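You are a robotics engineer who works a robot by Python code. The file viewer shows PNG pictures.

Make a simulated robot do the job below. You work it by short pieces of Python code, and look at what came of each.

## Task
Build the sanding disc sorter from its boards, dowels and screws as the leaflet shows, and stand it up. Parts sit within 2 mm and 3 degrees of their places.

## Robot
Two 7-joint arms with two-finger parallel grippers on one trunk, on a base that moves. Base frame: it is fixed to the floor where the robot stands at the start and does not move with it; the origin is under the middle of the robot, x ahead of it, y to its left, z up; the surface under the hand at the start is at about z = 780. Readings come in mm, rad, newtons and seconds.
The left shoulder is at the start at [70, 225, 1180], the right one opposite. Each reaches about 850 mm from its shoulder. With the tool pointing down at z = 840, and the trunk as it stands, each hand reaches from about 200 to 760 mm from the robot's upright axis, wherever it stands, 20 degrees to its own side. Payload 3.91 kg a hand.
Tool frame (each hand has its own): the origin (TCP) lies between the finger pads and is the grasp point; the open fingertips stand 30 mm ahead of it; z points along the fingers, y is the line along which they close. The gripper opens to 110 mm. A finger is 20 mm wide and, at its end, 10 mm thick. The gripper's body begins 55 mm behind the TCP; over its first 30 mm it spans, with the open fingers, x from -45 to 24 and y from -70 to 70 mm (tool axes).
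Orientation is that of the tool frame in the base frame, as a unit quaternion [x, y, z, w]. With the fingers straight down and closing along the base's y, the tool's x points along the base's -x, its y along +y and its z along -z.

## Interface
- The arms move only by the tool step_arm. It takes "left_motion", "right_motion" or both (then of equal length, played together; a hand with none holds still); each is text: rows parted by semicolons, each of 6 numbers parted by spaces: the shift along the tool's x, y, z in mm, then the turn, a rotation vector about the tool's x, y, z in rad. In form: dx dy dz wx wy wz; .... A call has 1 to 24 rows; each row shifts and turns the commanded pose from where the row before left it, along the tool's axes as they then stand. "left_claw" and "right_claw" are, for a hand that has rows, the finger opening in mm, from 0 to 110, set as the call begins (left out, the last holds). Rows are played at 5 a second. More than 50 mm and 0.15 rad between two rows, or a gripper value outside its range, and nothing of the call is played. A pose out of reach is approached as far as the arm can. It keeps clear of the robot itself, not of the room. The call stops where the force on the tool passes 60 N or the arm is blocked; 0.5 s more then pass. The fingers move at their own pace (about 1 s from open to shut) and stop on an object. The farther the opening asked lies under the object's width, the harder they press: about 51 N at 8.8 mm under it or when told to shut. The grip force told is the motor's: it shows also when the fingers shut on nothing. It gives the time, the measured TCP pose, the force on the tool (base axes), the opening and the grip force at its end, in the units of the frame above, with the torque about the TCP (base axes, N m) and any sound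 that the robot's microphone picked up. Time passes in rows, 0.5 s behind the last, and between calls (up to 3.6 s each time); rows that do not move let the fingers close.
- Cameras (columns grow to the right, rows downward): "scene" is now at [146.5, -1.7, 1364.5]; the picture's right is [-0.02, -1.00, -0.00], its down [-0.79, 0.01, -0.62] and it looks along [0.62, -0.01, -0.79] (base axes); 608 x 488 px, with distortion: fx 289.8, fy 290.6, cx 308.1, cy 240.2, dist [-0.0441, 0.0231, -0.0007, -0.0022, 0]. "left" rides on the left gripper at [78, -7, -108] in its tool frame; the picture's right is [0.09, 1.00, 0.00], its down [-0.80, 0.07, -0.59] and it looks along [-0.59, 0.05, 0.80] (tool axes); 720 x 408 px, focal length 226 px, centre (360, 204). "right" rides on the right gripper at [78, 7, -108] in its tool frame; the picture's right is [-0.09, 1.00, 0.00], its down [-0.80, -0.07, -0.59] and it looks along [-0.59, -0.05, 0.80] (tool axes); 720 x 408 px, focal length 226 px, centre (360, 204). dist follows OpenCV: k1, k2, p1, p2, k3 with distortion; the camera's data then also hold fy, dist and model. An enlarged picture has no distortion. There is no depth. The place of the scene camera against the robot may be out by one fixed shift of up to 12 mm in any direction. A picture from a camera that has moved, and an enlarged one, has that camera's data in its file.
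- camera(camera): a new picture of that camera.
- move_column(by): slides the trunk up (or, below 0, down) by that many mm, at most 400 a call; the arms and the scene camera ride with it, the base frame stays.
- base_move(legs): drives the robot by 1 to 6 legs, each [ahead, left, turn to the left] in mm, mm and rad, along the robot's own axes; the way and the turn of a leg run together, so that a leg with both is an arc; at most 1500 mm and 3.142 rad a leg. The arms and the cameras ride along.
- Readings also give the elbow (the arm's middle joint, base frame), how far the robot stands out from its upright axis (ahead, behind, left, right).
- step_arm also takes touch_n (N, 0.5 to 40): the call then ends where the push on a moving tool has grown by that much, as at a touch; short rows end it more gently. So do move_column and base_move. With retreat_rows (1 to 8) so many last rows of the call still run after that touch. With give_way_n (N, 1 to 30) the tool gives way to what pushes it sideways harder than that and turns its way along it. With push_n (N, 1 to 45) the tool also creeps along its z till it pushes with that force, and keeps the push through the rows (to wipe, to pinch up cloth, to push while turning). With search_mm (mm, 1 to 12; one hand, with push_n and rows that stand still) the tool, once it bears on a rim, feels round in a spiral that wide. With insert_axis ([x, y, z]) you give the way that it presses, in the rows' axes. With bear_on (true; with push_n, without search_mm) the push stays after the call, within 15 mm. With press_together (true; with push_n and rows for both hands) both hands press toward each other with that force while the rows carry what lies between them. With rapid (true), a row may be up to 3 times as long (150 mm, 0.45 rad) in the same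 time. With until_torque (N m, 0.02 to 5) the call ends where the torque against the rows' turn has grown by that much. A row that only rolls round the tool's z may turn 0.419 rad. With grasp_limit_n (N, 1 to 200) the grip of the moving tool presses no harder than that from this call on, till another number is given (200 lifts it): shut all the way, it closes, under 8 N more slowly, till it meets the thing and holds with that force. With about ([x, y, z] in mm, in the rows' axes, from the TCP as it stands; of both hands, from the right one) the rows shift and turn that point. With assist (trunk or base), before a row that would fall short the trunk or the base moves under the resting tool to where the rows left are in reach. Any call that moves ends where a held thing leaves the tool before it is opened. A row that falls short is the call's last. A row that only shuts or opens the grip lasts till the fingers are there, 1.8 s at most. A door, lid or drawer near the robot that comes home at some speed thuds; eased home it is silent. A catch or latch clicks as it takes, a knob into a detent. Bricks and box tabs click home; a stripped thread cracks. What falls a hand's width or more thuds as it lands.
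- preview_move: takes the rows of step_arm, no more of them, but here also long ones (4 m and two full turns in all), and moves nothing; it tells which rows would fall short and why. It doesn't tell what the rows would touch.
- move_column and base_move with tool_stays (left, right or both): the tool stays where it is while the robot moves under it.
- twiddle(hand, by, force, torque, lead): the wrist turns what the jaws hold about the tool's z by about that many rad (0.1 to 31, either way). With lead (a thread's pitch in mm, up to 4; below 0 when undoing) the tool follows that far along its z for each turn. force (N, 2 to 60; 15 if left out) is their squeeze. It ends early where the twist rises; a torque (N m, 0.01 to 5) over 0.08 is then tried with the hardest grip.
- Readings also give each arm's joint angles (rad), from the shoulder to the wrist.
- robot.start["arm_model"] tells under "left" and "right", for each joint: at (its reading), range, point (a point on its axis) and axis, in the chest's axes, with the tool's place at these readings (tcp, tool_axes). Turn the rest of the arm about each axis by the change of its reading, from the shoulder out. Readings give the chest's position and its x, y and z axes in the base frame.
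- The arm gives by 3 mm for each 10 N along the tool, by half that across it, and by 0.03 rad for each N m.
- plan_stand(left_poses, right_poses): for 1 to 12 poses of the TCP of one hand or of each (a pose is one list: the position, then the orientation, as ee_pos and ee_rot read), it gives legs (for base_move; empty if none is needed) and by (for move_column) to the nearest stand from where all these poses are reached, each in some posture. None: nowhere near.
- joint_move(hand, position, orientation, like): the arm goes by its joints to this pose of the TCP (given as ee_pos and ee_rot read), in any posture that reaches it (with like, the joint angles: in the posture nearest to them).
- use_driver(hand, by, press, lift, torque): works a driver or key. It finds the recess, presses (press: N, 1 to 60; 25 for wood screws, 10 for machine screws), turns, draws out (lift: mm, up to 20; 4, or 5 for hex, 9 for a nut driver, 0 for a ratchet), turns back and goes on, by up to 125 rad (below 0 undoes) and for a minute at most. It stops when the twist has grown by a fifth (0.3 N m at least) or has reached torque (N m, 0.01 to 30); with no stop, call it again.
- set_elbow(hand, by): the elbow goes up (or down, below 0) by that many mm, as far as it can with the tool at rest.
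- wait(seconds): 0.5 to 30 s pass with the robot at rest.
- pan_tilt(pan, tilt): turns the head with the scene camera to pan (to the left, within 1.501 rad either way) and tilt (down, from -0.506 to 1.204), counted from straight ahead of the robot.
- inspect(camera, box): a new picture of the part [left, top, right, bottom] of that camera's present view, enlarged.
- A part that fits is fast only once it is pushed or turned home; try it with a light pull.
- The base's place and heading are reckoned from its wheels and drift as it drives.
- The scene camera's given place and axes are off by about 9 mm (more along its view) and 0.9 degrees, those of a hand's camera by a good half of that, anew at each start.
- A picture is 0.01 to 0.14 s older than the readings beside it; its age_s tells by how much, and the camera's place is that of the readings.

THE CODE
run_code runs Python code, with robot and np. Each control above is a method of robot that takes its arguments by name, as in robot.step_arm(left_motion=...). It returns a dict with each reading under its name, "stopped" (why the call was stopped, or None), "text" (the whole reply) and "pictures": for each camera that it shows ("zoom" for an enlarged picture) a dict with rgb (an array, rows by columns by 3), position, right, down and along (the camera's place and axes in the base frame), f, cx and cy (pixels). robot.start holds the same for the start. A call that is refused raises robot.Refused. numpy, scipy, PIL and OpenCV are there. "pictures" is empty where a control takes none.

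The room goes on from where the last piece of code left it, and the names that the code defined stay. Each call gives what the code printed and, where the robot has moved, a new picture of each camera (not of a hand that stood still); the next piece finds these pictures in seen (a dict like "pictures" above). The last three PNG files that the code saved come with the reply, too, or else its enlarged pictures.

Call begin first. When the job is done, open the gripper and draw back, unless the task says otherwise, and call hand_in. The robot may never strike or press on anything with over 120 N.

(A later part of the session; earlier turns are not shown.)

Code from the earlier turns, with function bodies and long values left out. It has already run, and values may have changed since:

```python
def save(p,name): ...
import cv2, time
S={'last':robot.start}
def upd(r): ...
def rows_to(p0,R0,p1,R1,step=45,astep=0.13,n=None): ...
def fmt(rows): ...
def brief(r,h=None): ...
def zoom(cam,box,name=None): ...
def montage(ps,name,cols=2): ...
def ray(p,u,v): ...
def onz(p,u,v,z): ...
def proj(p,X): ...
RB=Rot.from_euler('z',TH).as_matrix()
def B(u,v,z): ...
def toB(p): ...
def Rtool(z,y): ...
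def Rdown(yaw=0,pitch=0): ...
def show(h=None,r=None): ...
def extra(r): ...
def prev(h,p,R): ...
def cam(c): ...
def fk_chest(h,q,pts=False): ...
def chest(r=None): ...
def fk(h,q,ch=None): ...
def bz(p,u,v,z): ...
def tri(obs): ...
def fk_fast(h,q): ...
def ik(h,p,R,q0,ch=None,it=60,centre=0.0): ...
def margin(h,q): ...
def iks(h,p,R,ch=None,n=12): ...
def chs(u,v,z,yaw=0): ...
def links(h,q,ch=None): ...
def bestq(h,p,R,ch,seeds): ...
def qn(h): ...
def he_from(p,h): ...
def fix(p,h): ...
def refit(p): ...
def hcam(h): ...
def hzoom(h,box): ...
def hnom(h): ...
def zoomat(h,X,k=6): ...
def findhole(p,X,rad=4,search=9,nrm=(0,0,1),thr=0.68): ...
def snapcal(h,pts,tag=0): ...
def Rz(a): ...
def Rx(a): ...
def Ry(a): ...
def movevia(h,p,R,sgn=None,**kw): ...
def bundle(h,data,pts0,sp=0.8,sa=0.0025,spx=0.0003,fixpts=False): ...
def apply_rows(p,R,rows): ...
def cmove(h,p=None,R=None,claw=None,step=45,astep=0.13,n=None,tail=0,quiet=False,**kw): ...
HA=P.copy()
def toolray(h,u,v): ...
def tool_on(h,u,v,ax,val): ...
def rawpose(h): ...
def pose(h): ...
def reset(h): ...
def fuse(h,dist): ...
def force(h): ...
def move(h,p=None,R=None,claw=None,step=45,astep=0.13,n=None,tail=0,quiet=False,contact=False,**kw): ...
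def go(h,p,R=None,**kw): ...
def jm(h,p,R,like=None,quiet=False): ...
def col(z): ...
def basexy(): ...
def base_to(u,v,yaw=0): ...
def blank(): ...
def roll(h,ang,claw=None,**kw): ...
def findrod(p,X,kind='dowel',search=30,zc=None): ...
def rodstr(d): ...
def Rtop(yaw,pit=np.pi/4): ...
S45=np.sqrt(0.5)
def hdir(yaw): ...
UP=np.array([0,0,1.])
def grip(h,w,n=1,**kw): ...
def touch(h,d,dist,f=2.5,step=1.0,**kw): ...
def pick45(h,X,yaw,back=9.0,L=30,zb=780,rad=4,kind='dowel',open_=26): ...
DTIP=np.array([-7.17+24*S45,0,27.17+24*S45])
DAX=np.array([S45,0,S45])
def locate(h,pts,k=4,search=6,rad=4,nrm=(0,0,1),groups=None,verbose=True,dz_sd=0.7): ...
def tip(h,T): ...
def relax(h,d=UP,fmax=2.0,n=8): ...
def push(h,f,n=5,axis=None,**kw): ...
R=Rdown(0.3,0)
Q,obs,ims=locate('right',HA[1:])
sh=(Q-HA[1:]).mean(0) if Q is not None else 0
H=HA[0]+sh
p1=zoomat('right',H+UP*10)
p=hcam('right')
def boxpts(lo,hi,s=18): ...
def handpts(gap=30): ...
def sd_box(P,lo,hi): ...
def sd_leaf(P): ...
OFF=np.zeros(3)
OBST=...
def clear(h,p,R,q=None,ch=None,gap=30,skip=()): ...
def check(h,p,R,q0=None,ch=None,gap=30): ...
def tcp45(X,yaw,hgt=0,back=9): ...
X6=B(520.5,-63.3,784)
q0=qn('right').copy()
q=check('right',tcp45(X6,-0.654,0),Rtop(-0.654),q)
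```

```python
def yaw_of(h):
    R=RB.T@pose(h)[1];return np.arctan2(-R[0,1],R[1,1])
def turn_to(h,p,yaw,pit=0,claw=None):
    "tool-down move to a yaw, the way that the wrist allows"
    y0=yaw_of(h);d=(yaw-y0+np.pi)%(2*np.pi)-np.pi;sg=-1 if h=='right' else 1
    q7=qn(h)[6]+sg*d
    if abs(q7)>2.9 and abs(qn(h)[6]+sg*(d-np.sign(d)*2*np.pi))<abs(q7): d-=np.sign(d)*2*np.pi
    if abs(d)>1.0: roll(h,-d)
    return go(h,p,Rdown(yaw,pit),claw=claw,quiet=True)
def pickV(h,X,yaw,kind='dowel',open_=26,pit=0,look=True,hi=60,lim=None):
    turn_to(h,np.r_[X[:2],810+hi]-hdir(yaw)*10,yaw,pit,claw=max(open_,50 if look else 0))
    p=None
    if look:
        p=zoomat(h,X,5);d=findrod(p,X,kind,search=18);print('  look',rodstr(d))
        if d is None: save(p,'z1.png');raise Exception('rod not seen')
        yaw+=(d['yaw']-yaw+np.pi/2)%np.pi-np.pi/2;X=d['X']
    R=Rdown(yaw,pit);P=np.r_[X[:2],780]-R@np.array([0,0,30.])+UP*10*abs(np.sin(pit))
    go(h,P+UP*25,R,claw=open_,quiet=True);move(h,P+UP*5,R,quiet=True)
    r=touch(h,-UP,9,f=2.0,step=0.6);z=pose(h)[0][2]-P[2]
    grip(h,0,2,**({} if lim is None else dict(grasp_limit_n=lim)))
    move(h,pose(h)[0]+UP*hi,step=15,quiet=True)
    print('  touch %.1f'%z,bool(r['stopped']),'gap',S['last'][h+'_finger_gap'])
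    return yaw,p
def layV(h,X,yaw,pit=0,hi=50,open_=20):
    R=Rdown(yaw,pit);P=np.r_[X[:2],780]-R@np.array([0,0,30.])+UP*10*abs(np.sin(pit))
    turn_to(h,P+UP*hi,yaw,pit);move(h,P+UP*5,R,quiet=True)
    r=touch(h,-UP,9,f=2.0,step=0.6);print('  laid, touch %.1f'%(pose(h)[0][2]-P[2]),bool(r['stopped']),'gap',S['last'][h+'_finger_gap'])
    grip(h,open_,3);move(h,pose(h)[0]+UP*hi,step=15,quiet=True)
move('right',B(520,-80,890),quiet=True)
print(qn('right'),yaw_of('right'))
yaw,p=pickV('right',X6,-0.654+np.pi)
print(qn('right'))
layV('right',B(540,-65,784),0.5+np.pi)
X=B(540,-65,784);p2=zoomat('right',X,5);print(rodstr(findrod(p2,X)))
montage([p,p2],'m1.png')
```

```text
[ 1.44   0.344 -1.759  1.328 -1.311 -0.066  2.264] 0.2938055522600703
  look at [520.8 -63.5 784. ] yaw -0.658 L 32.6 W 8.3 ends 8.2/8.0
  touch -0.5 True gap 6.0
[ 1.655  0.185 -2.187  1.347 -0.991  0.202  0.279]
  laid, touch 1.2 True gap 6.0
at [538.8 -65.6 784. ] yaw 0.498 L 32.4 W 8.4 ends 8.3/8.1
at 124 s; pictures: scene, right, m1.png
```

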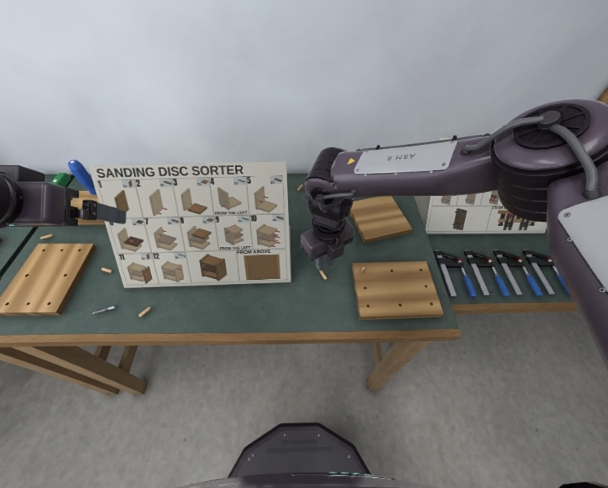

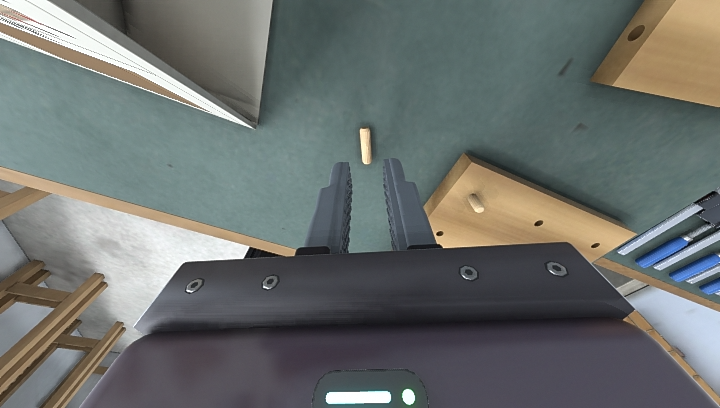

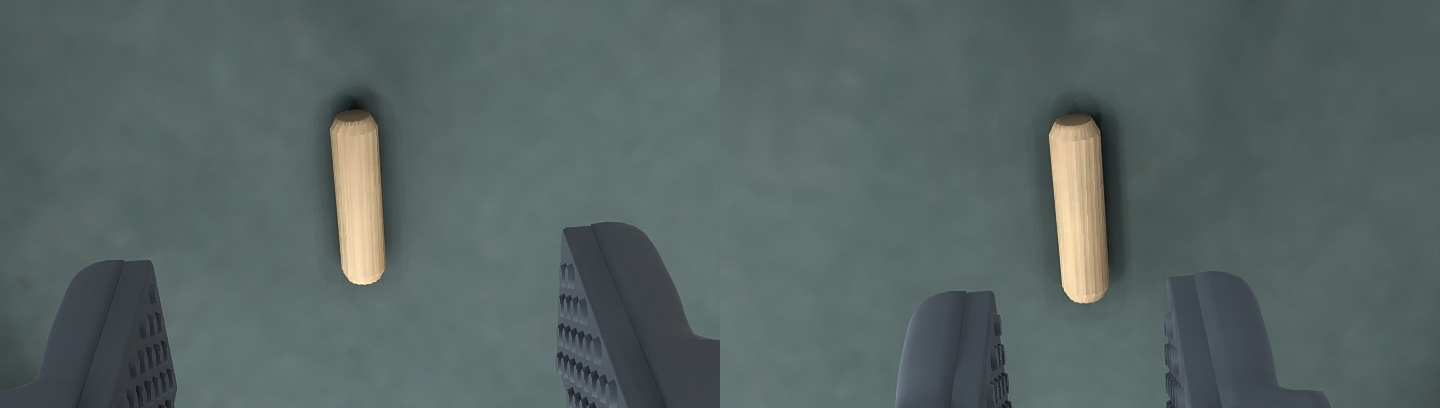

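```python
def insert45(h,pts,i,yaw,T=None,f=14,rad=4,others=None,hi=25,search=6,lat=True):
    "held rod points down after the roll; pts: holes (base); returns the updated pts"
    T=DTIP if T is None else T;R=Rdown(yaw,np.pi/4);ims=[]
    go(h,pts[i]+UP*hi-R@T,R,quiet=True)
    use=list(range(len(pts))) if others is None else others
    Q,obs,im=locate(h,pts[use],search=search)
    if Q is None: raise Exception('holes not seen')
    pts=rigid(pts[use],Q,pts);H=pts[i].copy()
    move(h,H+UP*4.5-R@T,R,step=12,quiet=True)
    p=hzoom(h,[305,115,425,183]);ims.append(p);d=findhole(p,H,rad=rad,search=7)
    if d is not None and lat:
        o,dr=ray(p,*d['uv']);t_,Rt=pose(h);Pt=t_+Rt@T;s_=(H-o)@dr;e=((o+dr*s_)-Pt)@Rt[:,1]
        print('  lateral %.2f'%e,'along %.2f'%((d['X']-Pt)@hdir(yaw)))
        if abs(e)<3: move(h,t_+Rt[:,1]*e,quiet=True,contact=True)
    move(h,pose(h)[0]-UP*9,step=2,quiet=True,contact=True,tail=1)
    dep=H[2]-(rawpose(h)[0]+R@T)[2];print('  depth %.1f'%dep,force(h).round(1))
    ims.append(hzoom(h,[305,125,425,193]))
    if dep<1.5:
        move(h,pose(h)[0]+UP*12,quiet=True,contact=True);reset(h);montage(ims,'m1.png');raise Exception('not in the hole')
    push(h,f,6,axis=DAX);dep=H[2]-(rawpose(h)[0]+R@T)[2];print('  pushed to %.1f'%dep,force(h).round(1))
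    relax(h);grip(h,22,2);move(h,pose(h)[0]+UP*30,step=10,quiet=True,contact=True);reset(h)
    ims.append(zoomat(h,H+UP*10))
    return pts,ims
def rigid(A,Bq,P):
    ca,cb=A.mean(0),Bq.mean(0);a=A-ca;b_=Bq-cb
    th=np.arctan2((a[:,0]*b_[:,1]-a[:,1]*b_[:,0]).sum(),(a[:,:2]*b_[:,:2]).sum()) if len(A)>1 else 0
    return (P-ca)@Rz(th).T+cb
def presshome(h,H,yaw=0.3,top=23,f=34,hi=50,n=10):
    R=Rdown(yaw,0);go(h,H+UP*(30+top+15),R,claw=0,quiet=True)
    move(h,H+UP*(30+top+4),R,quiet=True)
    r=touch(h,-UP,14,f=2.5);t0=pose(h)[0][2]-30-H[2]
    push(h,f,n);print('  top was %.1f, now %.1f'%(t0,rawpose(h)[0][2]-30-H[2]),force(h).round(1))
    move(h,pose(h)[0]+UP*hi,contact=True,step=12,tail=1,quiet=True);reset(h)
ims=list(pick45('right',B(538.8,-65.6,784),0.498))
move('right',B(480,-150,890),Rtop(0.5),quiet=True);roll('right',np.pi)
HA,im2=insert45('right',HA,5,0.5,others=[1,2,3,4,5,6,7])
move('right',pose('right')[0]+UP*20,quiet=True)
presshome('right',HA[5])
montage([ims[3]]+im2,'m1.png')
```

```text
near look at [540.2 -65.4 784. ] yaw 0.499 L 31.4 W 8.2 ends 8.2/8.2
touch at corner height 0.2 True [ 0.117 -0.08   0.   ]
gap 6.0 51.2 [ 0.186 -0.983  0.3  ]
gap 6.0
  holes [0, 1, 2, 4, 5, 3, 6] shift [0.84 1.31 0.07] yaw -0.0046 rms 0.42 r [3.87, 3.89, 3.58, 3.91, 3.93, 3.62, 3.87]
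  lateral -0.53 along -1.62
  depth 3.6 [-0.   0.2  2.9]
  pushed to 8.9 [-3.5 -0.2 12.7]
  top was 22.8, now 19.3 [-7.8 -2.6 33.8]
at 153 s; pictures: scene, right, m1.png
```

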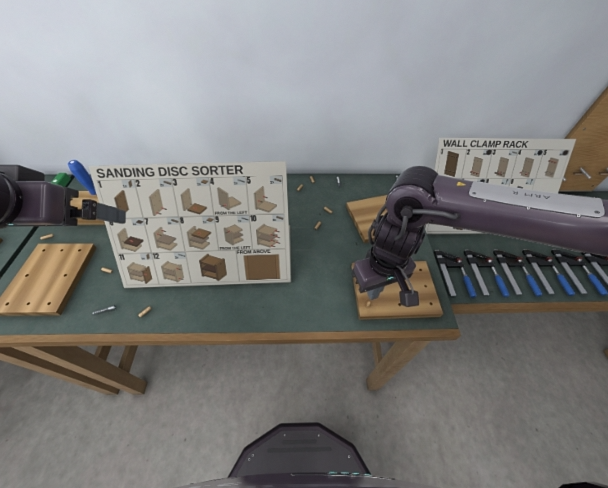

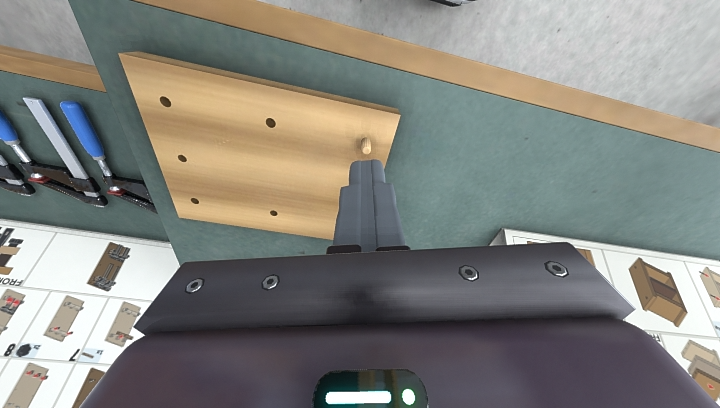

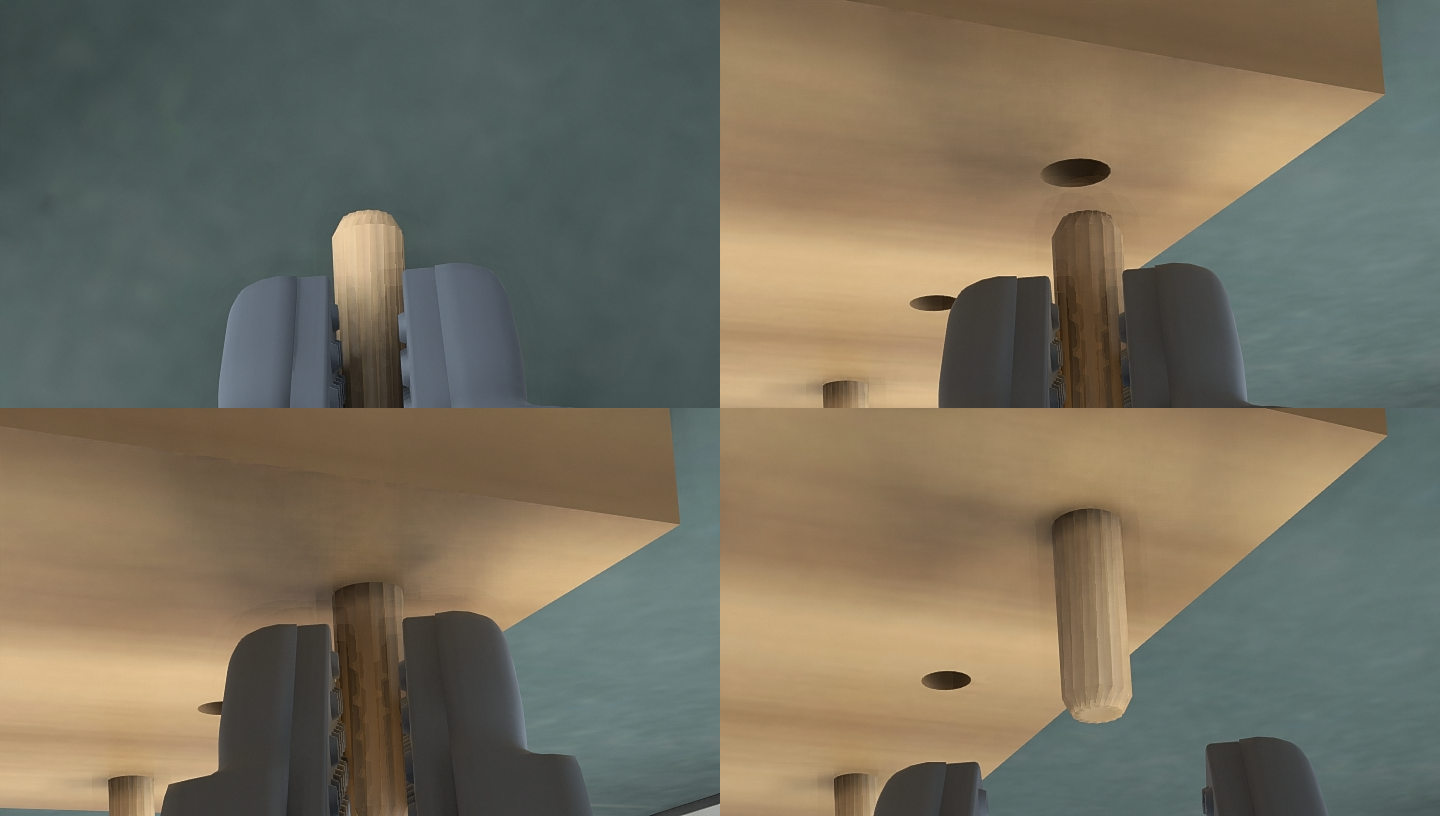

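```python
def overlay(p,curves,colr=(255,0,0)):
    im=np.ascontiguousarray(p['rgb']).copy().astype('uint8')
    for c_ in curves:
        uv=proj(p,np.array(c_))-0.5
        cv2.polylines(im,[np.round(uv*16).astype('int32')],False,colr,1,cv2.LINE_AA,4)
    return im
def circ(C,r,n=(0,0,1)):
    n=np.array(n,float);e1=np.cross(n,[0.3,0.8,0.52]);e1/=np.linalg.norm(e1);e2=np.cross(n,e1);t=np.linspace(0,2*np.pi,40)
    return C+r*(np.outer(np.cos(t),e1)+np.outer(np.sin(t),e2))
def dowelmodel(H,hgt=18,n=UP): return [circ(H,4,n),circ(H+n*(hgt-2),4,n),circ(H+n*hgt,2.4,n)]
R=Rdown(1.0,np.pi/4)
move('right',B(480,-215,890),quiet=True,claw=110)
go('right',B(480,-200,875),R)
HA,obs,_=locate('right',HA)
ims=[overlay(zoomat('right',HA[i]+UP*9),dowelmodel(HA[i])) for i in (0,5)]
montage(ims,'m1.png')
```

```text
right p [ 479.9 -200.4  874. ] z [ 0.38   0.594 -0.709] y [-0.842  0.539  0.   ] F [ 0.2 -0.1 -0.5] M [ 0.02 -0.01  0.02] gap 110.1 0.1
  holes [1, 3] shift [ 0.01 -0.55  0.35] yaw -0.0042 rms 0.21 r [3.94, 3.62]
at 158 s; pictures: scene, right, m1.png
```

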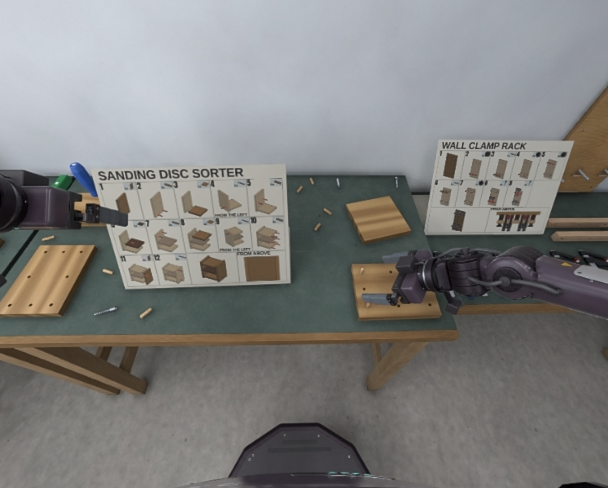

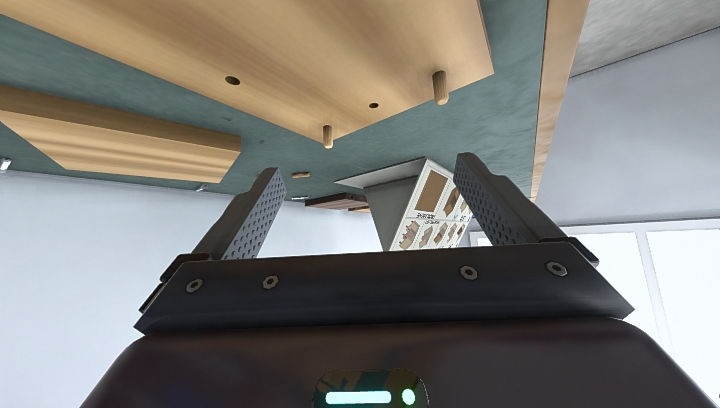

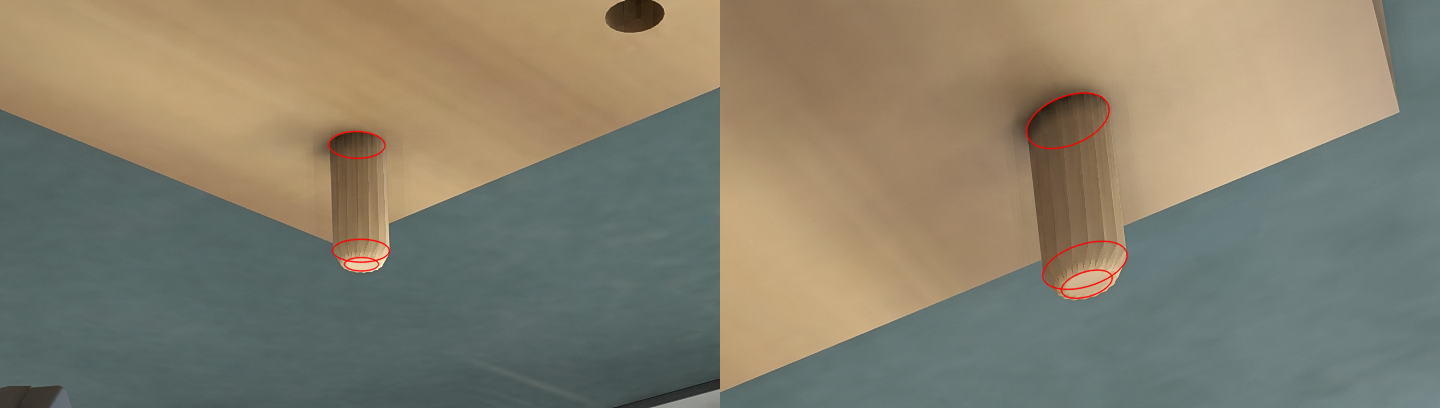

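```python
move('right',B(430,-150,1000),Rdown(0.3,0),claw=110,quiet=True)
roll('right',-(np.pi-0.3))
go('right',B(400,-120,1030),Rdown(np.pi-0.1,0));print(qn('right'))
print('leg foot',bz(seen['scene'],377,391,0))
```

```text
right p [ 400.2 -120.  1029.8] z [-0.002  0.004 -1.   ] y [-0.1   -0.995 -0.004] F [ 0.8 -0.3  0.4] M [-0.02  0.01  0.02] gap 110.1 0.1
[ 2.117  0.579 -2.103  2.107 -1.155  0.281 -0.009]
leg foot [ 405.1 -322.9    0. ]
at 164 s; pictures: scene, right
```

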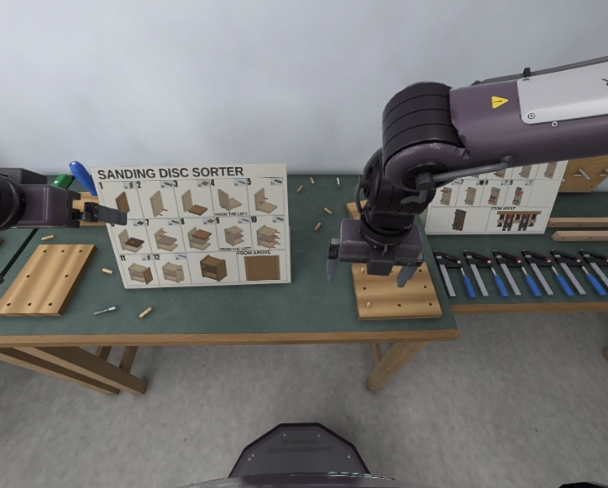

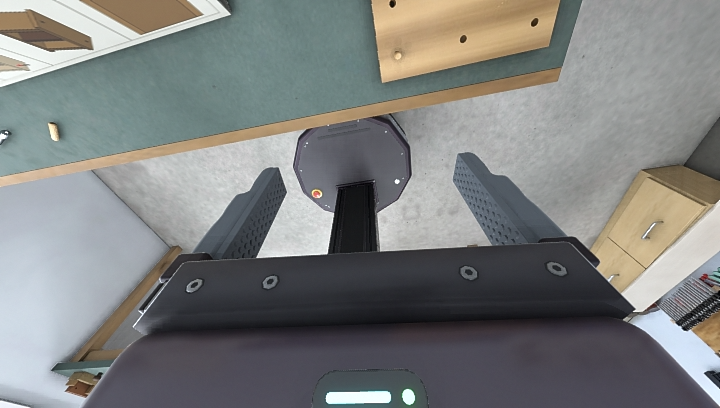

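```python
p=hcam('right');print('edge',[bz(p,*uv,780) for uv in [(559,82),(560,68),(0,187),(0,176)]])
reset('left')
for x,R in [((330,420,1080),Rdown(0.4,0.3)),((300,480,1080),Rdown(0.8,0.4))]: check('left',B(*x),R)
move('left',B(300,480,1080),Rdown(0.8,0.4));print(qn('left'))
move('right',B(450,-150,1000),quiet=True)
base_to(150,0)
print(S['last']['stands out'])
for x in [(800,-60,950),(860,-60,930)]: check('right',B(*x),Rtop(0.0,0.6))
```

```text
edge [array([ 370.1, -383.6,  780. ]), array([ 387.6, -379.4,  780. ]), array([373.3, 575.3, 780. ]), array([392.2, 548.3, 780. ])]
  check [ 330.  420. 1080.] err 0.000 margin 0.12 [ 0.69  2.07 -0.64  2.39 -1.18  0.08  2.55] {}
  check [ 300.  480. 1080.] err 0.000 margin 0.11 [ 0.85  2.17 -0.86  2.4  -1.2  -0.06  2.79] {}
left p [ 300.9  479.3 1080.6] z [ 0.272  0.283 -0.92 ] y [-0.719  0.695  0.   ] F [-0.6 -0.  -0.2] M [ 0.01  0.01 -0.02] gap 110.2 0.1
[ 1.056  2.11  -0.976  2.402 -1.321 -0.103  2.77 ]
base [145.484  -0.257  -0.001]
[554.0, 265.0, 565.0, 453.0]
  check [800. -60. 950.] err 0.000 margin 0.50 [ 1.48  0.33 -1.76  1.29 -0.97 -0.5  -0.7 ] {'leaf': 12}
  check [860. -60. 930.] err 0.000 margin 0.58 [ 1.41  0.18 -1.72  0.92 -0.86 -0.41 -0.92] {'leaf': 45}
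at 170 s; pictures: scene, right, left
```

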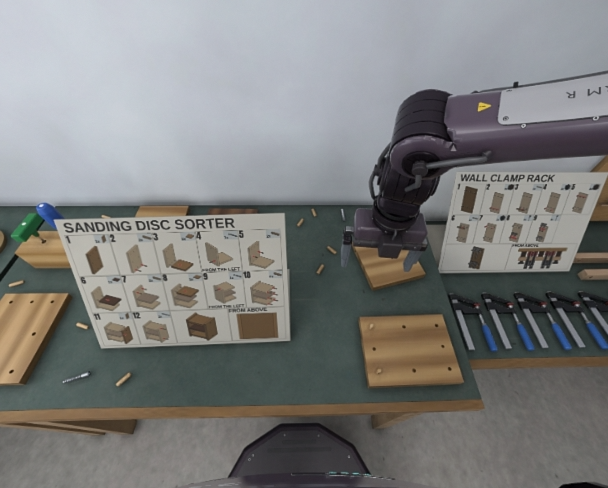

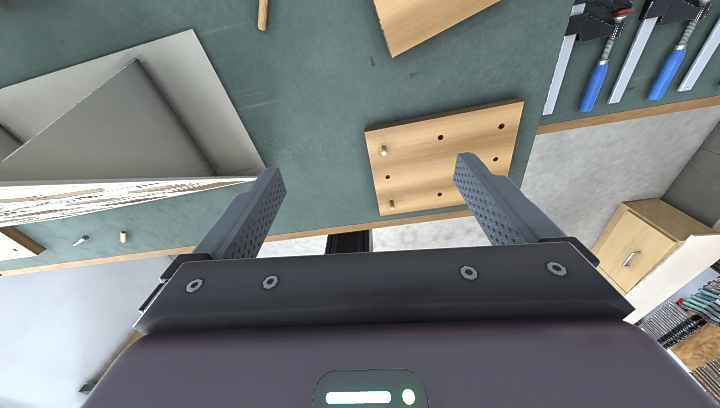

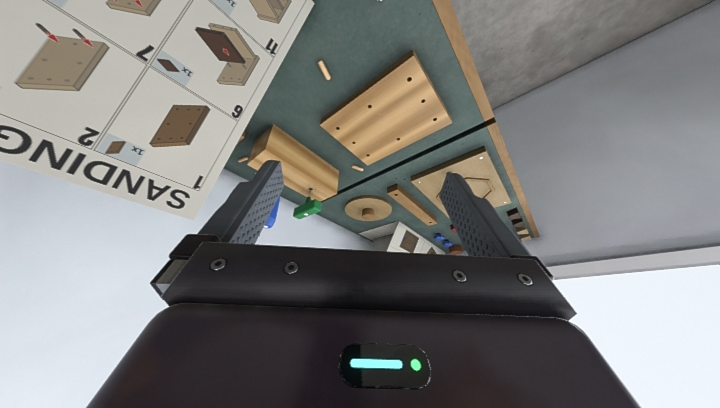

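```python
def sd_leaf(P):
    u,v,z=(P-OFF).T;n=np.array([-275,150])/313.2;n2=np.array([278,40])/280.9
    d=np.c_[(u-514)*n[0]+(z-780)*n[1],(u-714)*n2[0]+(z-780)*n2[1],z-1058,22-v,v-470]
    return np.linalg.norm(np.maximum(d,0),axis=1)+np.minimum(d.max(1),0)
OBST['bench']=((370,-384,740),(960,1500,780))
HA0=HA.copy()
Q,obs,_=locate('right',HA,search=15);HA=Q;OFF=toB(HA.mean(0)-HA0.mean(0));OFF[2]=0;print(OFF)
R=Rtop(0.1,0.6)
check('right',B(830,-110,930),R)
go('right',B(830,-110,930),R)
PARTS={'d1':(920,-45),'d2':(880,0),'d3':(777,-90),'d4':(712,-57),'s1':(900,-358),'s2':(897,-152),'s3':(867,58)}
ROD={};ims=[]
def survey(h,names,k=5):
    ims=[]
    for n in names:
        X=B(*PARTS[n],784) if n not in ROD else ROD[n]['X']
        uv=proj(hnom(h),X)[0]
        if not(10<uv[0]<710 and 5<uv[1]<235): print(n,'out of view',uv);continue
        p=zoomat(h,X,k);d=findrod(p,X,'dowel' if n[0]=='d' else 'screw',search=30);print(n,rodstr(d));ims.append(p)
        if d: ROD[n]=d
    return ims
ims=survey('right',PARTS,4)
montage(ims,'m1.png',3)
```

```text
holes [1, 2, 3, 4, 6] shift [ 0.14 -0.94 -0.35] yaw 0.0006 rms 0.18 r [3.85, 3.86, 3.55, 3.55, 3.83]
[ 0.133 -0.946  0.   ]
  check [ 830. -110.  930.] err 0.000 margin 0.65 [ 1.42  0.43 -1.73  1.22 -0.82 -0.41 -1.  ] {}
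right p [ 831.9 -110.2  929.3] z [ 0.559  0.057 -0.827] y [ 0.099 -0.995 -0.002] F [-0.8  0.1 -0.3] M [ 0.03 -0.05 -0.02] gap 110.1 0.2
d1 at [913.  -51.2 784. ] yaw 0.266 L 31.9 W 8.6 ends 8.4/8.5
d2 at [872.1  -9.1 784. ] yaw -0.527 L 30.9 W 9.2 ends 9.1/9.0
d3 out of view [352.356 240.951]
d4 out of view [323.943 292.301]
s1 at [ 904.  -344.1  784. ] yaw -0.196 L 52.8 W 6.6 ends 9.2/4.2
s2 at [ 901.7 -141.   784. ] yaw 0.038 L 47.9 W 6.1 ends 5.2/5.5
s3 at [872.7  70.7 784. ] yaw -0.458 L 51.1 W 7.0 ends 5.3/6.1
at 172 s; pictures: scene, right
```

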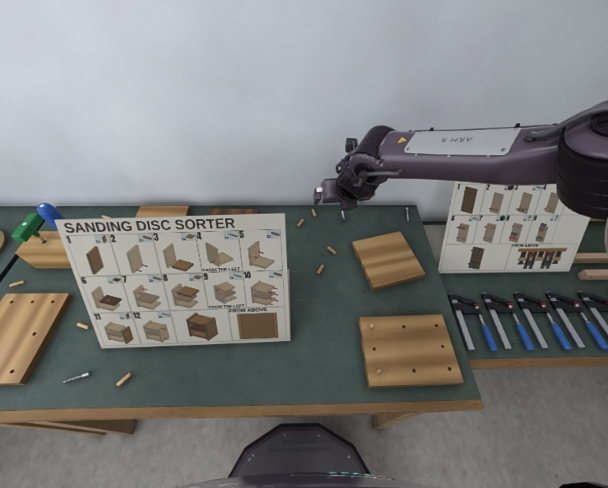

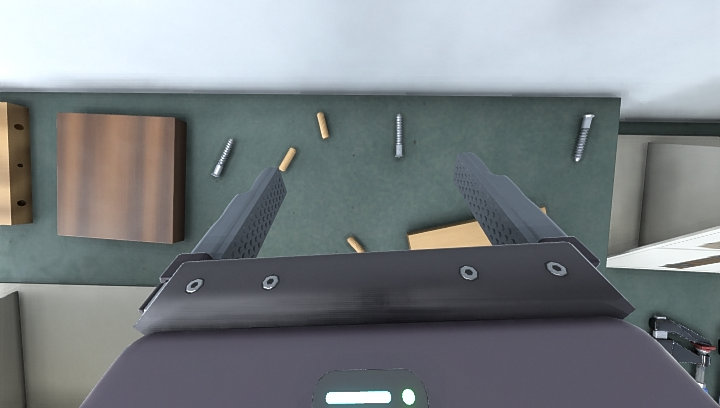

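```python
q=qn('right').copy();q[6]+=np.pi
for n,X,yw in [('d4',(712,-57),-0.5),('d3',(777,-90),0.7),('d2',(872,-9),-0.527),('d1',(913,-51),0.266),('s3',(873,71),-0.458),('s2',(902,-141),0.04),('s1',(904,-344),-0.196)]:
    for pit in (0,0.35):
        print(n,pit,end='');R=Rdown(yw,pit);check('right',B(*X,783)-R[:,2]*30,R,q)
for X in [(405,70),(462,70),(405,160),(462,205),(405,250),(462,295)]:
    for pit in (0,0.35):
        R=Rdown(0.6,pit);check('right',B(*X,783)-R[:,2]*30,R,q)
```

```text
d4 0  check [712. -57. 813.] err 0.000 margin 0.15 [ 1.13  0.07 -1.36  0.68 -1.31 -0.4   2.58] {'leaf': 10}
d4 0.35  check [703. -52. 811.] err 0.000 margin 0.37 [ 0.74  0.15 -0.93  1.11 -1.09 -1.2   2.35] {'leaf': -18}
d3 0  check [777. -90. 813.] err 0.002 margin 0.00 [ 1.3  -0.22 -2.57  0.27 -0.89  0.74  1.78] {'leaf': 43}
d3 0.35  check [769. -97. 811.] err 0.000 margin 0.64 [ 1.22  0.35 -1.71  0.99 -0.82 -0.09  1.46] {}
d2 0  check [872.  -9. 813.] err 0.296 margin 0.00 [ 1.25 -0.33 -2.57  0.08 -0.83  0.73  3.  ] {'leaf': 15, 'wall': 39}
d2 0.35  check [863.  -4. 811.] err 0.200 margin 0.00 [ 1.17 -0.4  -2.57  0.03 -0.86  0.38  3.  ] {'leaf': -27}
d1 0  check [913. -51. 813.] err 0.541 margin 0.00 [ 1.44 -0.14 -2.57  0.45 -0.43  0.91  2.7 ] {'wall': 9}
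d1 0.35  check [903. -54. 811.] err 0.182 margin 0.00 [ 1.39 -0.12 -2.57  0.47 -0.43  0.47  2.55] {'wall': 41}
s3 0  check [873.  71. 813.] err 0.388 margin 0.00 [ 1.23 -0.4  -2.57  0.07 -0.83  0.69  3.  ] {'leaf': -11, 'wall': 40}
s3 0.35  check [864.  76. 811.] err 0.425 margin 0.00 [ 1.17 -0.4  -2.57  0.03 -0.86  0.34  3.  ] {'leaf': -28}
s2 0  check [ 902. -141.  813.] err 0.419 margin 0.00 [ 1.43 -0.04 -2.57  0.45 -0.51  0.86  2.72] {'wall': 24}
s2 0.35  check [ 892. -141.  811.] err 0.096 margin 0.00 [ 1.38 -0.03 -2.57  0.47 -0.48  0.43  2.62] {}
s1 0  check [ 904. -344.  813.] err 0.413 margin 0.00 [ 1.42  0.23 -2.57  0.43 -0.48  0.87  2.66] {'wall': 19, 'bench2': 39, 'leaf2': -15}
s1 0.35  check [ 894. -342.  811.] err 0.110 margin 0.00 [ 1.36  0.24 -2.57  0.44 -0.42  0.48  2.61] {'wall': 54, 'bench2': 37, 'leaf2': -14}
  check [405.  70. 813.] err 0.000 margin 0.14 [ 1.13 -0.02 -1.87  1.67 -1.33 -0.46  2.67] {}
  check [397.  64. 811.] err 0.000 margin 0.36 [ 0.6   0.3  -1.54  1.9  -1.11 -1.21  2.11] {}
  check [462.  70. 813.] err 0.000 margin 0.17 [ 1.17  0.   -1.83  1.54 -1.3  -0.39  2.51] {'leaf': 20}
  check [454.  64. 811.] err 0.000 margin 0.38 [ 0.79  0.29 -1.59  1.81 -1.09 -1.02  2.14] {'leaf': 27}
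  check [405. 160. 813.] err 0.000 margin 0.07 [ 1.03 -0.29 -1.77  1.31 -1.39 -0.49  2.58] {}
  check [397. 154. 811.] err 0.000 margin 0.38 [ 0.53  0.01 -1.48  1.63 -1.08 -1.29  2.02] {}
  check [462. 205. 813.] err 0.017 margin 0.00 [ 0.79 -0.4  -1.35  0.9  -1.44 -0.87  2.12] {'leaf': 20}
  check [454. 199. 811.] err 0.000 margin 0.27 [ 0.66 -0.14 -1.47  1.37 -1.03 -1.14  1.95] {'leaf': 27}
  check [405. 250. 813.] err 0.015 margin 0.00 [ 0.17 -0.4  -1.15  1.18 -0.07 -1.6   0.66] {}
  check [397. 244. 811.] err 0.000 margin 0.16 [ 0.49 -0.24 -1.48  1.33 -0.79 -1.31  1.72] {}
  check [462. 295. 813.] err 0.188 margin 0.00 [ 0.2  -0.4  -1.11  1.16  0.09 -1.54  0.46] {'leaf': 20}
  check [454. 289. 811.] err 0.000 margin 0.02 [ 0.48 -0.38 -1.37  1.07 -0.48 -1.25  1.3 ] {'leaf': 27}
at 172 s; pictures: none, as the robot has not moved
```

```python
def mirror(q): return q.copy()
QS=[np.array(s) for s in ([1.5,0.5,-1.9,1.3,-1.0,-0.2,2.0],[1.5,0.5,-1.9,1.3,-1.0,-0.2,-1.0])]
def stand_score(h,poses,st,gap=30):
    ch=chs(*st);sc=9;info=[]
    for p,R in poses:
        best=None
        for s in QS:
            q,e=ik(h,p,R,s,ch,it=30,centre=0.15)
            if e<4e-3 and (best is None or margin(h,q)>margin(h,best)): best=q
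        if best is None: return -9,None
        cl=clear(h,p,R,best,ch,gap,skip=('bench',));m=min(margin(h,best),best[3]-0.25,0.4);c_=min(list(cl.values())+[60])
        sc=min(sc,m/0.4,c_/60);info.append((round(m,2),cl))
    return sc,info
def best_stand(h,poses,us,vs,zs,yaws=(0,),top=3):
    out=[]
    for u in us:
        for v in vs:
            for z in zs:
                for a in yaws:
                    sc,info=stand_score(h,poses,(u,v,z,a));out.append((round(sc,2),(u,v,z,a),info))
    out.sort(key=lambda t:-t[0])
    for o in out[:top]: print('   ',o)
    return out[0]
t0=time.time()
for n,X,yw in [('d4',(712,-57),-0.5),('d2',(872,-9),-0.527),('d1',(913,-51),0.266),('s3',(873,71),-0.458),('s2',(902,-141),0.04),('s1',(904,-344),-0.196)]:
    for pit in (0,0.25):
        R=Rdown(yw,pit);P=B(*X,783)-R[:,2]*30;print(n,pit)
        best_stand('right',[(P,R),(P+UP*60,R)],[250,300],[0,120,240] if n!='s1' else [0],[1180,1260],top=1)
print(time.time()-t0)
```

```text
d4 0
    (0.17, (250, 0, 1180, 0), [(0.19, {'leaf': 10}), (0.22, {'leaf': 10})])
d4 0.25
    (-0.17, (250, 0, 1180, 0), [(0.34, {'leaf': -10}), (0.35, {'leaf': -2})])
d2 0
    (0.35, (300, 240, 1260, 0), [(0.21, {'wall': 39}), (0.14, {'wall': 39})])
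d2 0.25
    (0.55, (250, 240, 1260, 0), [(0.34, {'leaf': 39, 'wall': 58}), (0.22, {'leaf': 55, 'wall': 58})])
d1 0
    (0.15, (300, 0, 1180, 0), [(0.15, {'wall': 9}), (0.1, {'wall': 9})])
d1 0.25
    (0.52, (250, 0, 1180, 0), [(0.33, {'wall': 31}), (0.25, {'wall': 31})])
s3 0
    (0.3, (300, 240, 1260, 0), [(0.19, {'leaf': 50, 'wall': 40}), (0.12, {'wall': 40})])
s3 0.25
    (0.38, (300, 240, 1260, 0), [(0.26, {'leaf': 24}), (0.15, {'leaf': 53})])
s2 0
    (0.4, (300, 0, 1260, 0), [(0.24, {'wall': 24}), (0.17, {'wall': 24})])
s2 0.25
    (0.83, (250, 0, 1260, 0), [(0.4, {'wall': 50}), (0.34, {'wall': 50})])
s1 0
    (-0.25, (250, 0, 1180, 0), [(np.float64(0.1), {'wall': 19, 'bench2': 39, 'leaf2': -15}), (np.float64(0.16), {'wall': 19, 'leaf2': -15})])
s1 0.25
    (-0.27, (250, 0, 1180, 0), [(0.35, {'wall': 45, 'bench2': 38, 'leaf2': -16}), (0.26, {'wall': 45, 'leaf2': -16})])
12.104026317596436
at 172 s; pictures: none, as the robot has not moved
```

```python
for uv in [(186,262),(571,242),(135,330),(634,310)]: print(tool_on('right',*uv,2,-55),tool_on('right',*uv,0,24))
pA=hcam('right');zs=zoomat('right',ROD['s2']['X'],6);z1=hzoom('right',[540,80,720,182]);z2=hzoom('right',[540,180,720,282])
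ps=cam('scene');z3=zoom('scene',[400,160,540,272])
montage([zs,z1,z2,z3],'m1.png')
print('back edge',bz(pA,621,98,780),bz(pA,100,93,780))
```

```text
[ 22.191 -55.015 -55.   ] [ 24.    -52.945 -56.57 ]
[ 22.067  56.503 -55.   ] [ 24.     54.463 -56.673]
[ -19.279 -101.804  -55.   ] [ 24.    -52.578 -75.646]
[-17.188  96.219 -55.   ] [ 24.     53.534 -75.105]
back edge [ 949.3 -383.8  780. ] [950.3 235.1 780. ]
at 172 s; pictures: m1.png
```

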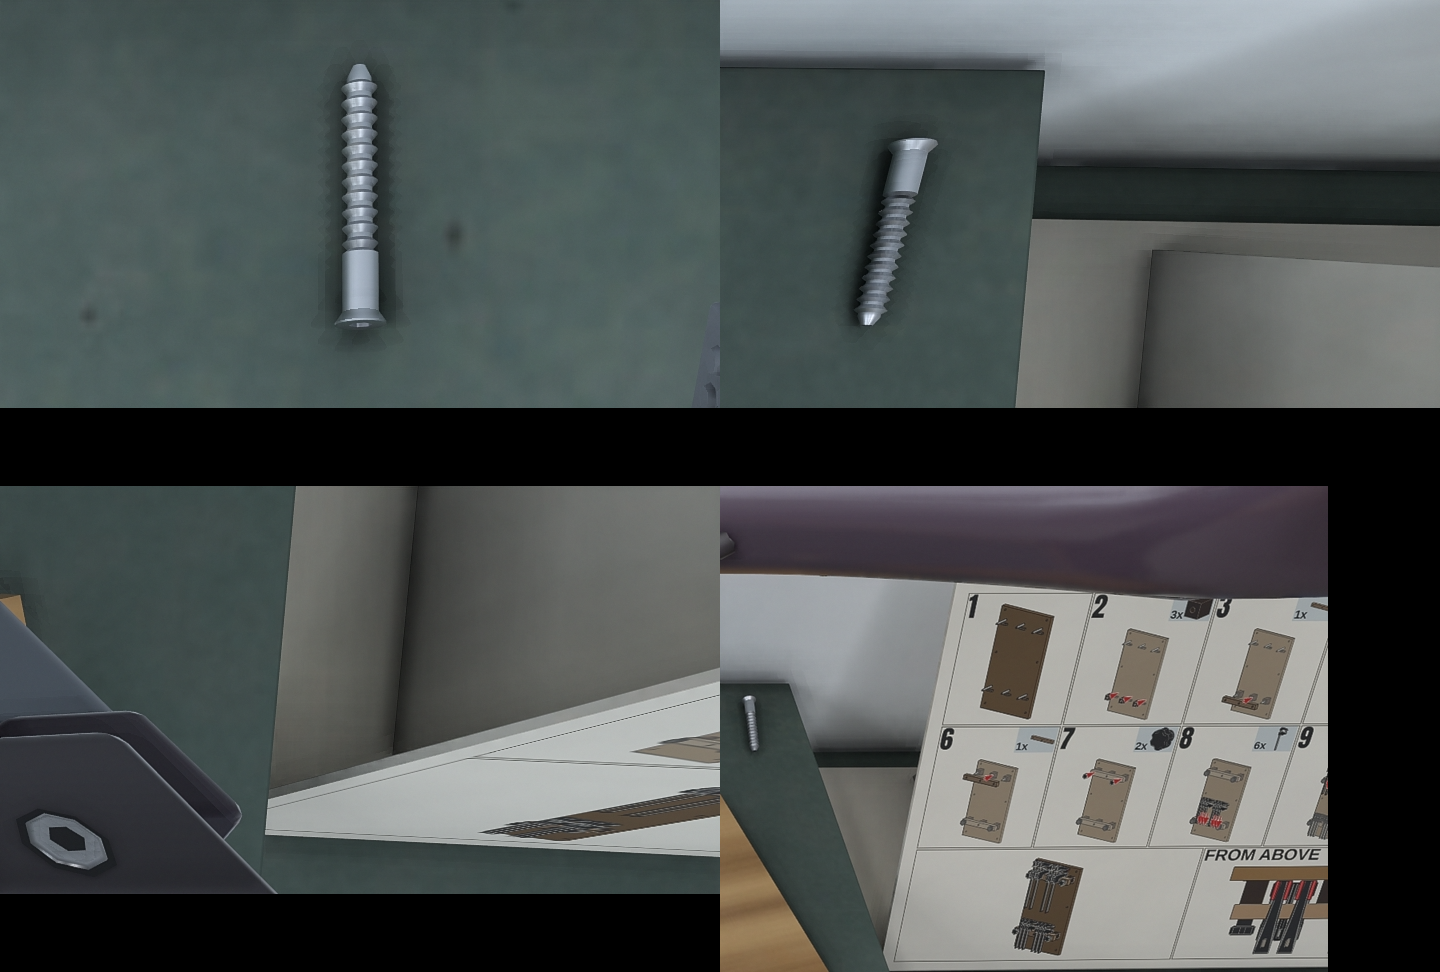

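```python
def plane_of(p,a,b_):
    o,d1=ray(p,*a);_,d2=ray(p,*b_);n=np.cross(d1,d2);return o,n/np.linalg.norm(n)
o,n=plane_of(z2,(270,312),(720,185))
for uv in [(165,470),(237,98)]:
    o2,d=ray(z3,*uv);print(toB(o2+d*((o-o2)@n)/(d@n)))
print(tri([(z1,600,168),(z3,150,265)]))
for z in [660,680,700,720]: print(z,bz(z1,600,168,z),bz(z3,150,265,z),bz(z2,266,345,z),bz(z3,168,485,z))
```

```text
[ 744.499 -397.816  730.869]
[ 880.092 -403.868  952.491]
(array([ 813.909, -587.076,  786.043]), [17.59, 17.59])
660 [ 963.2 -609.   660. ] [1000.1 -486.9  660. ] [ 726.2 -503.7  660. ] [ 775.  -434.9  660. ]
680 [ 956.7 -583.7  680. ] [ 982.3 -474.7  680. ] [ 731.8 -483.8  680. ] [ 762.9 -424.   680. ]
700 [ 950.2 -558.4  700. ] [ 964.6 -462.4  700. ] [ 737.3 -463.8  700. ] [ 750.8 -413.1  700. ]
720 [ 943.7 -533.1  720. ] [ 946.9 -450.2  720. ] [ 742.9 -443.9  720. ] [ 738.8 -402.2  720. ]
at 172 s; pictures: none, as the robot has not moved
```

```python
def handpts(gap=30):
    w=gap/2;hw=max(58,w+16)
    return np.r_[boxpts((-10,w,-55),(10,w+14,30)),boxpts((-10,-w-14,-55),(10,-w,30)),boxpts((-45,-hw,-85),(24,hw,-55)),boxpts((-58,-25,-125),(-20,25,-70)),boxpts((-32,-58,-125),(32,58,-85)),boxpts((30,-22,-135),(100,22,-92))]
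OBST['wall']=((955,-2000,0),(1100,2000,2500));OBST['leaf2']=((760,-800,715),(930,-415,995));OBST['bench2']=((490,-1500,660),(980,-388,735))
def RV(yw,pit,top): return Rtop(yw,pit) if top else Rdown(yw,pit)
t0=time.time()
for n,X,yw,pits in [('d4',(712,-57),-0.5,(0,0.15)),('d3',(777,-90),0.7,(0.3,)),('d2',(872,-9),-0.527,(0.15,0.3)),('d1',(913,-51),0.266,(0.5,)),('s3',(873,71),-0.458,(0.1,0.2)),('s2',(902,-141),0.04,(0.5,)),('s1',(904,-344),-0.196,(0.5,))]:
    for pit in pits:
        for top in (0,1):
            R=RV(yw,pit,top);P=B(*X,783)-R[:,2]*30;print(n,pit,top,end='')
            best_stand('right',[(P,R),(P+UP*60,R)],[250,300],[0,120,240] if n in('d2','s3','d4') else [0],[1220],top=1)
print(time.time()-t0)
```

```text
d4 0 0    (0.17, (250, 0, 1220, 0), [(0.16, {'leaf': 10}), (0.2, {'leaf': 10})])
d4 0 1    (0.08, (250, 0, 1220, 0), [(0.37, {'leaf': 5}), (0.33, {'leaf': 9})])
d4 0.15 0    (0.0, (250, 0, 1220, 0), [(0.24, {'leaf': 0}), (0.29, {'leaf': 1})])
d4 0.15 1    (-0.03, (250, 0, 1220, 0), [(0.34, {'leaf': -2}), (0.3, {'leaf': -2})])
d3 0.3 0    (1.0, (250, 0, 1220, 0), [(0.4, {}), (0.4, {})])
d3 0.3 1    (1.0, (250, 0, 1220, 0), [(0.4, {}), (0.4, {})])
d2 0.15 0    (0.34, (250, 240, 1220, 0), [(0.22, {'leaf': 48, 'wall': 26}), (0.14, {'wall': 26})])
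d2 0.15 1    (0.03, (250, 0, 1220, 0), [(0.13, {'leaf': 43, 'wall': 2}), (0.22, {'wall': 2})])
d2 0.3 0    (0.43, (250, 240, 1220, 0), [(0.28, {'leaf': 35, 'wall': 38}), (0.17, {'leaf': 49, 'wall': 38})])
d2 0.3 1    (0.33, (250, 0, 1220, 0), [(0.24, {'leaf': 51, 'wall': 20}), (0.26, {'wall': 20})])
d1 0.5 0    (0.43, (250, 0, 1220, 0), [(0.4, {'wall': 26}), (0.4, {'wall': 26})])
d1 0.5 1    (0.13, (250, 0, 1220, 0), [(0.4, {'wall': 8}), (0.4, {'wall': 8})])
s3 0.1 0    (0.26, (250, 240, 1220, 0), [(0.18, {'leaf': 17, 'wall': 23}), (0.1, {'wall': 23})])
s3 0.1 1    (-0.08, (250, 120, 1220, 0), [(0.28, {'leaf': 30, 'wall': -5}), (0.31, {'wall': -5})])
s3 0.2 0    (0.27, (300, 240, 1220, 0), [(0.17, {'leaf': 31, 'wall': 32}), (0.11, {'wall': 32})])
s3 0.2 1    (0.1, (250, 120, 1220, 0), [(0.34, {'leaf': 30, 'wall': 6}), (0.32, {'wall': 6})])
s2 0.5 0    (0.72, (250, 0, 1220, 0), [(0.4, {'wall': 43}), (0.4, {'wall': 43})])
s2 0.5 1    (0.38, (250, 0, 1220, 0), [(0.4, {'wall': 23}), (0.4, {'wall': 23})])
s1 0.5 0    (0.25, (250, 0, 1220, 0), [(0.4, {'wall': 36, 'bench2': 46, 'leaf2': 15}), (0.4, {'wall': 36, 'leaf2': 15})])
s1 0.5 1    (0.3, (250, 0, 1220, 0), [(0.4, {'wall': 18, 'bench2': 46, 'leaf2': 18}), (0.4, {'wall': 18, 'leaf2': 18})])
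7.840547800064087
at 172 s; pictures: none, as the robot has not moved
```

```python
def sd_leaf(P):
    u,v,z=(P-OFF).T;n=np.array([-275,150])/313.2;n2=np.array([278,40])/280.9;a=(u-514)*n[0]+(z-780)*n[1]
    f=lambda d:np.linalg.norm(np.maximum(d,0),axis=1)+np.minimum(d.max(1),0)
    return np.minimum(f(np.c_[a,(u-714)*n2[0]+(z-780)*n2[1],z-1058,60-v,v-432]),f(np.c_[a,-a-10,z-1058,22-v,v-470]))
def rel(u,v,dz):
    b_=basexy();return B(b_[0]+u,b_[1]+v,S['last']['chest position'][2]+dz)
for x,R in [((130,560,-260),Rdown(1.2,0.3)),((100,600,-230),Rdown(1.4,0.4)),((180,560,-200),Rdown(1.2,0.4))]: check('left',rel(*x),R)
move('left',rel(130,570,-230),Rdown(1.3,0.4));print(qn('left'))
R=Rdown(0.7,0.3)
move('right',B(760,-130,900),Rtop(0.3,0.3),quiet=True);roll('right',np.pi-0.4)
go('right',B(700,-130,890),Rdown(0.5,0.1));print(qn('right'))
ims=survey('right',['d3','d4']);montage(ims,'m1.png')
```

```text
check [ 275.  560. 1011.] err 0.011 margin 0.00 [ 1.38  2.57 -1.57  2.3  -1.22 -0.19  2.5 ] {}
  check [ 245.  600. 1041.] err 0.067 margin 0.00 [ 1.92  2.57 -1.51  2.19 -1.47 -0.42  2.53] {}
  check [ 325.  560. 1071.] err 0.000 margin 0.07 [ 1.17  2.5  -1.27  2.37 -1.22 -0.11  2.72] {}
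  !! left hand out of reach, approached as far as the arm can: row 5 (row 5: joint 2, 5 at its end (1 is at the shoulder); short by 18.0 mm and 0.035 rad)
left p [ 290.4  560.9 1043.6] z [ 0.117  0.371 -0.921] y [-0.951  0.31   0.004] F [-0.8 -0.8  0.6] M [-0.01 -0.    0.  ] gap 110.2 0.1
[ 1.58   2.569 -1.454  2.363 -1.459 -0.271  2.601]
right p [ 699.1 -128.3  890.6] z [ 0.084  0.043 -0.996] y [-0.48   0.877 -0.003] F [-0.7  0.5 -0.3] M [ 0.03 -0.03 -0.01] gap 110.1 0.0
[ 1.328  0.49  -1.566  1.319 -1.314 -0.209  1.862]
d3 at [769.9 -96.5 784. ] yaw 0.766 L 34.6 W 8.8 ends 8.4/8.5
d4 at [707.6 -61.3 784. ] yaw -0.529 L 30.9 W 10.0 ends 10.0/9.9
at 179 s; pictures: scene, right, left, m1.png
```

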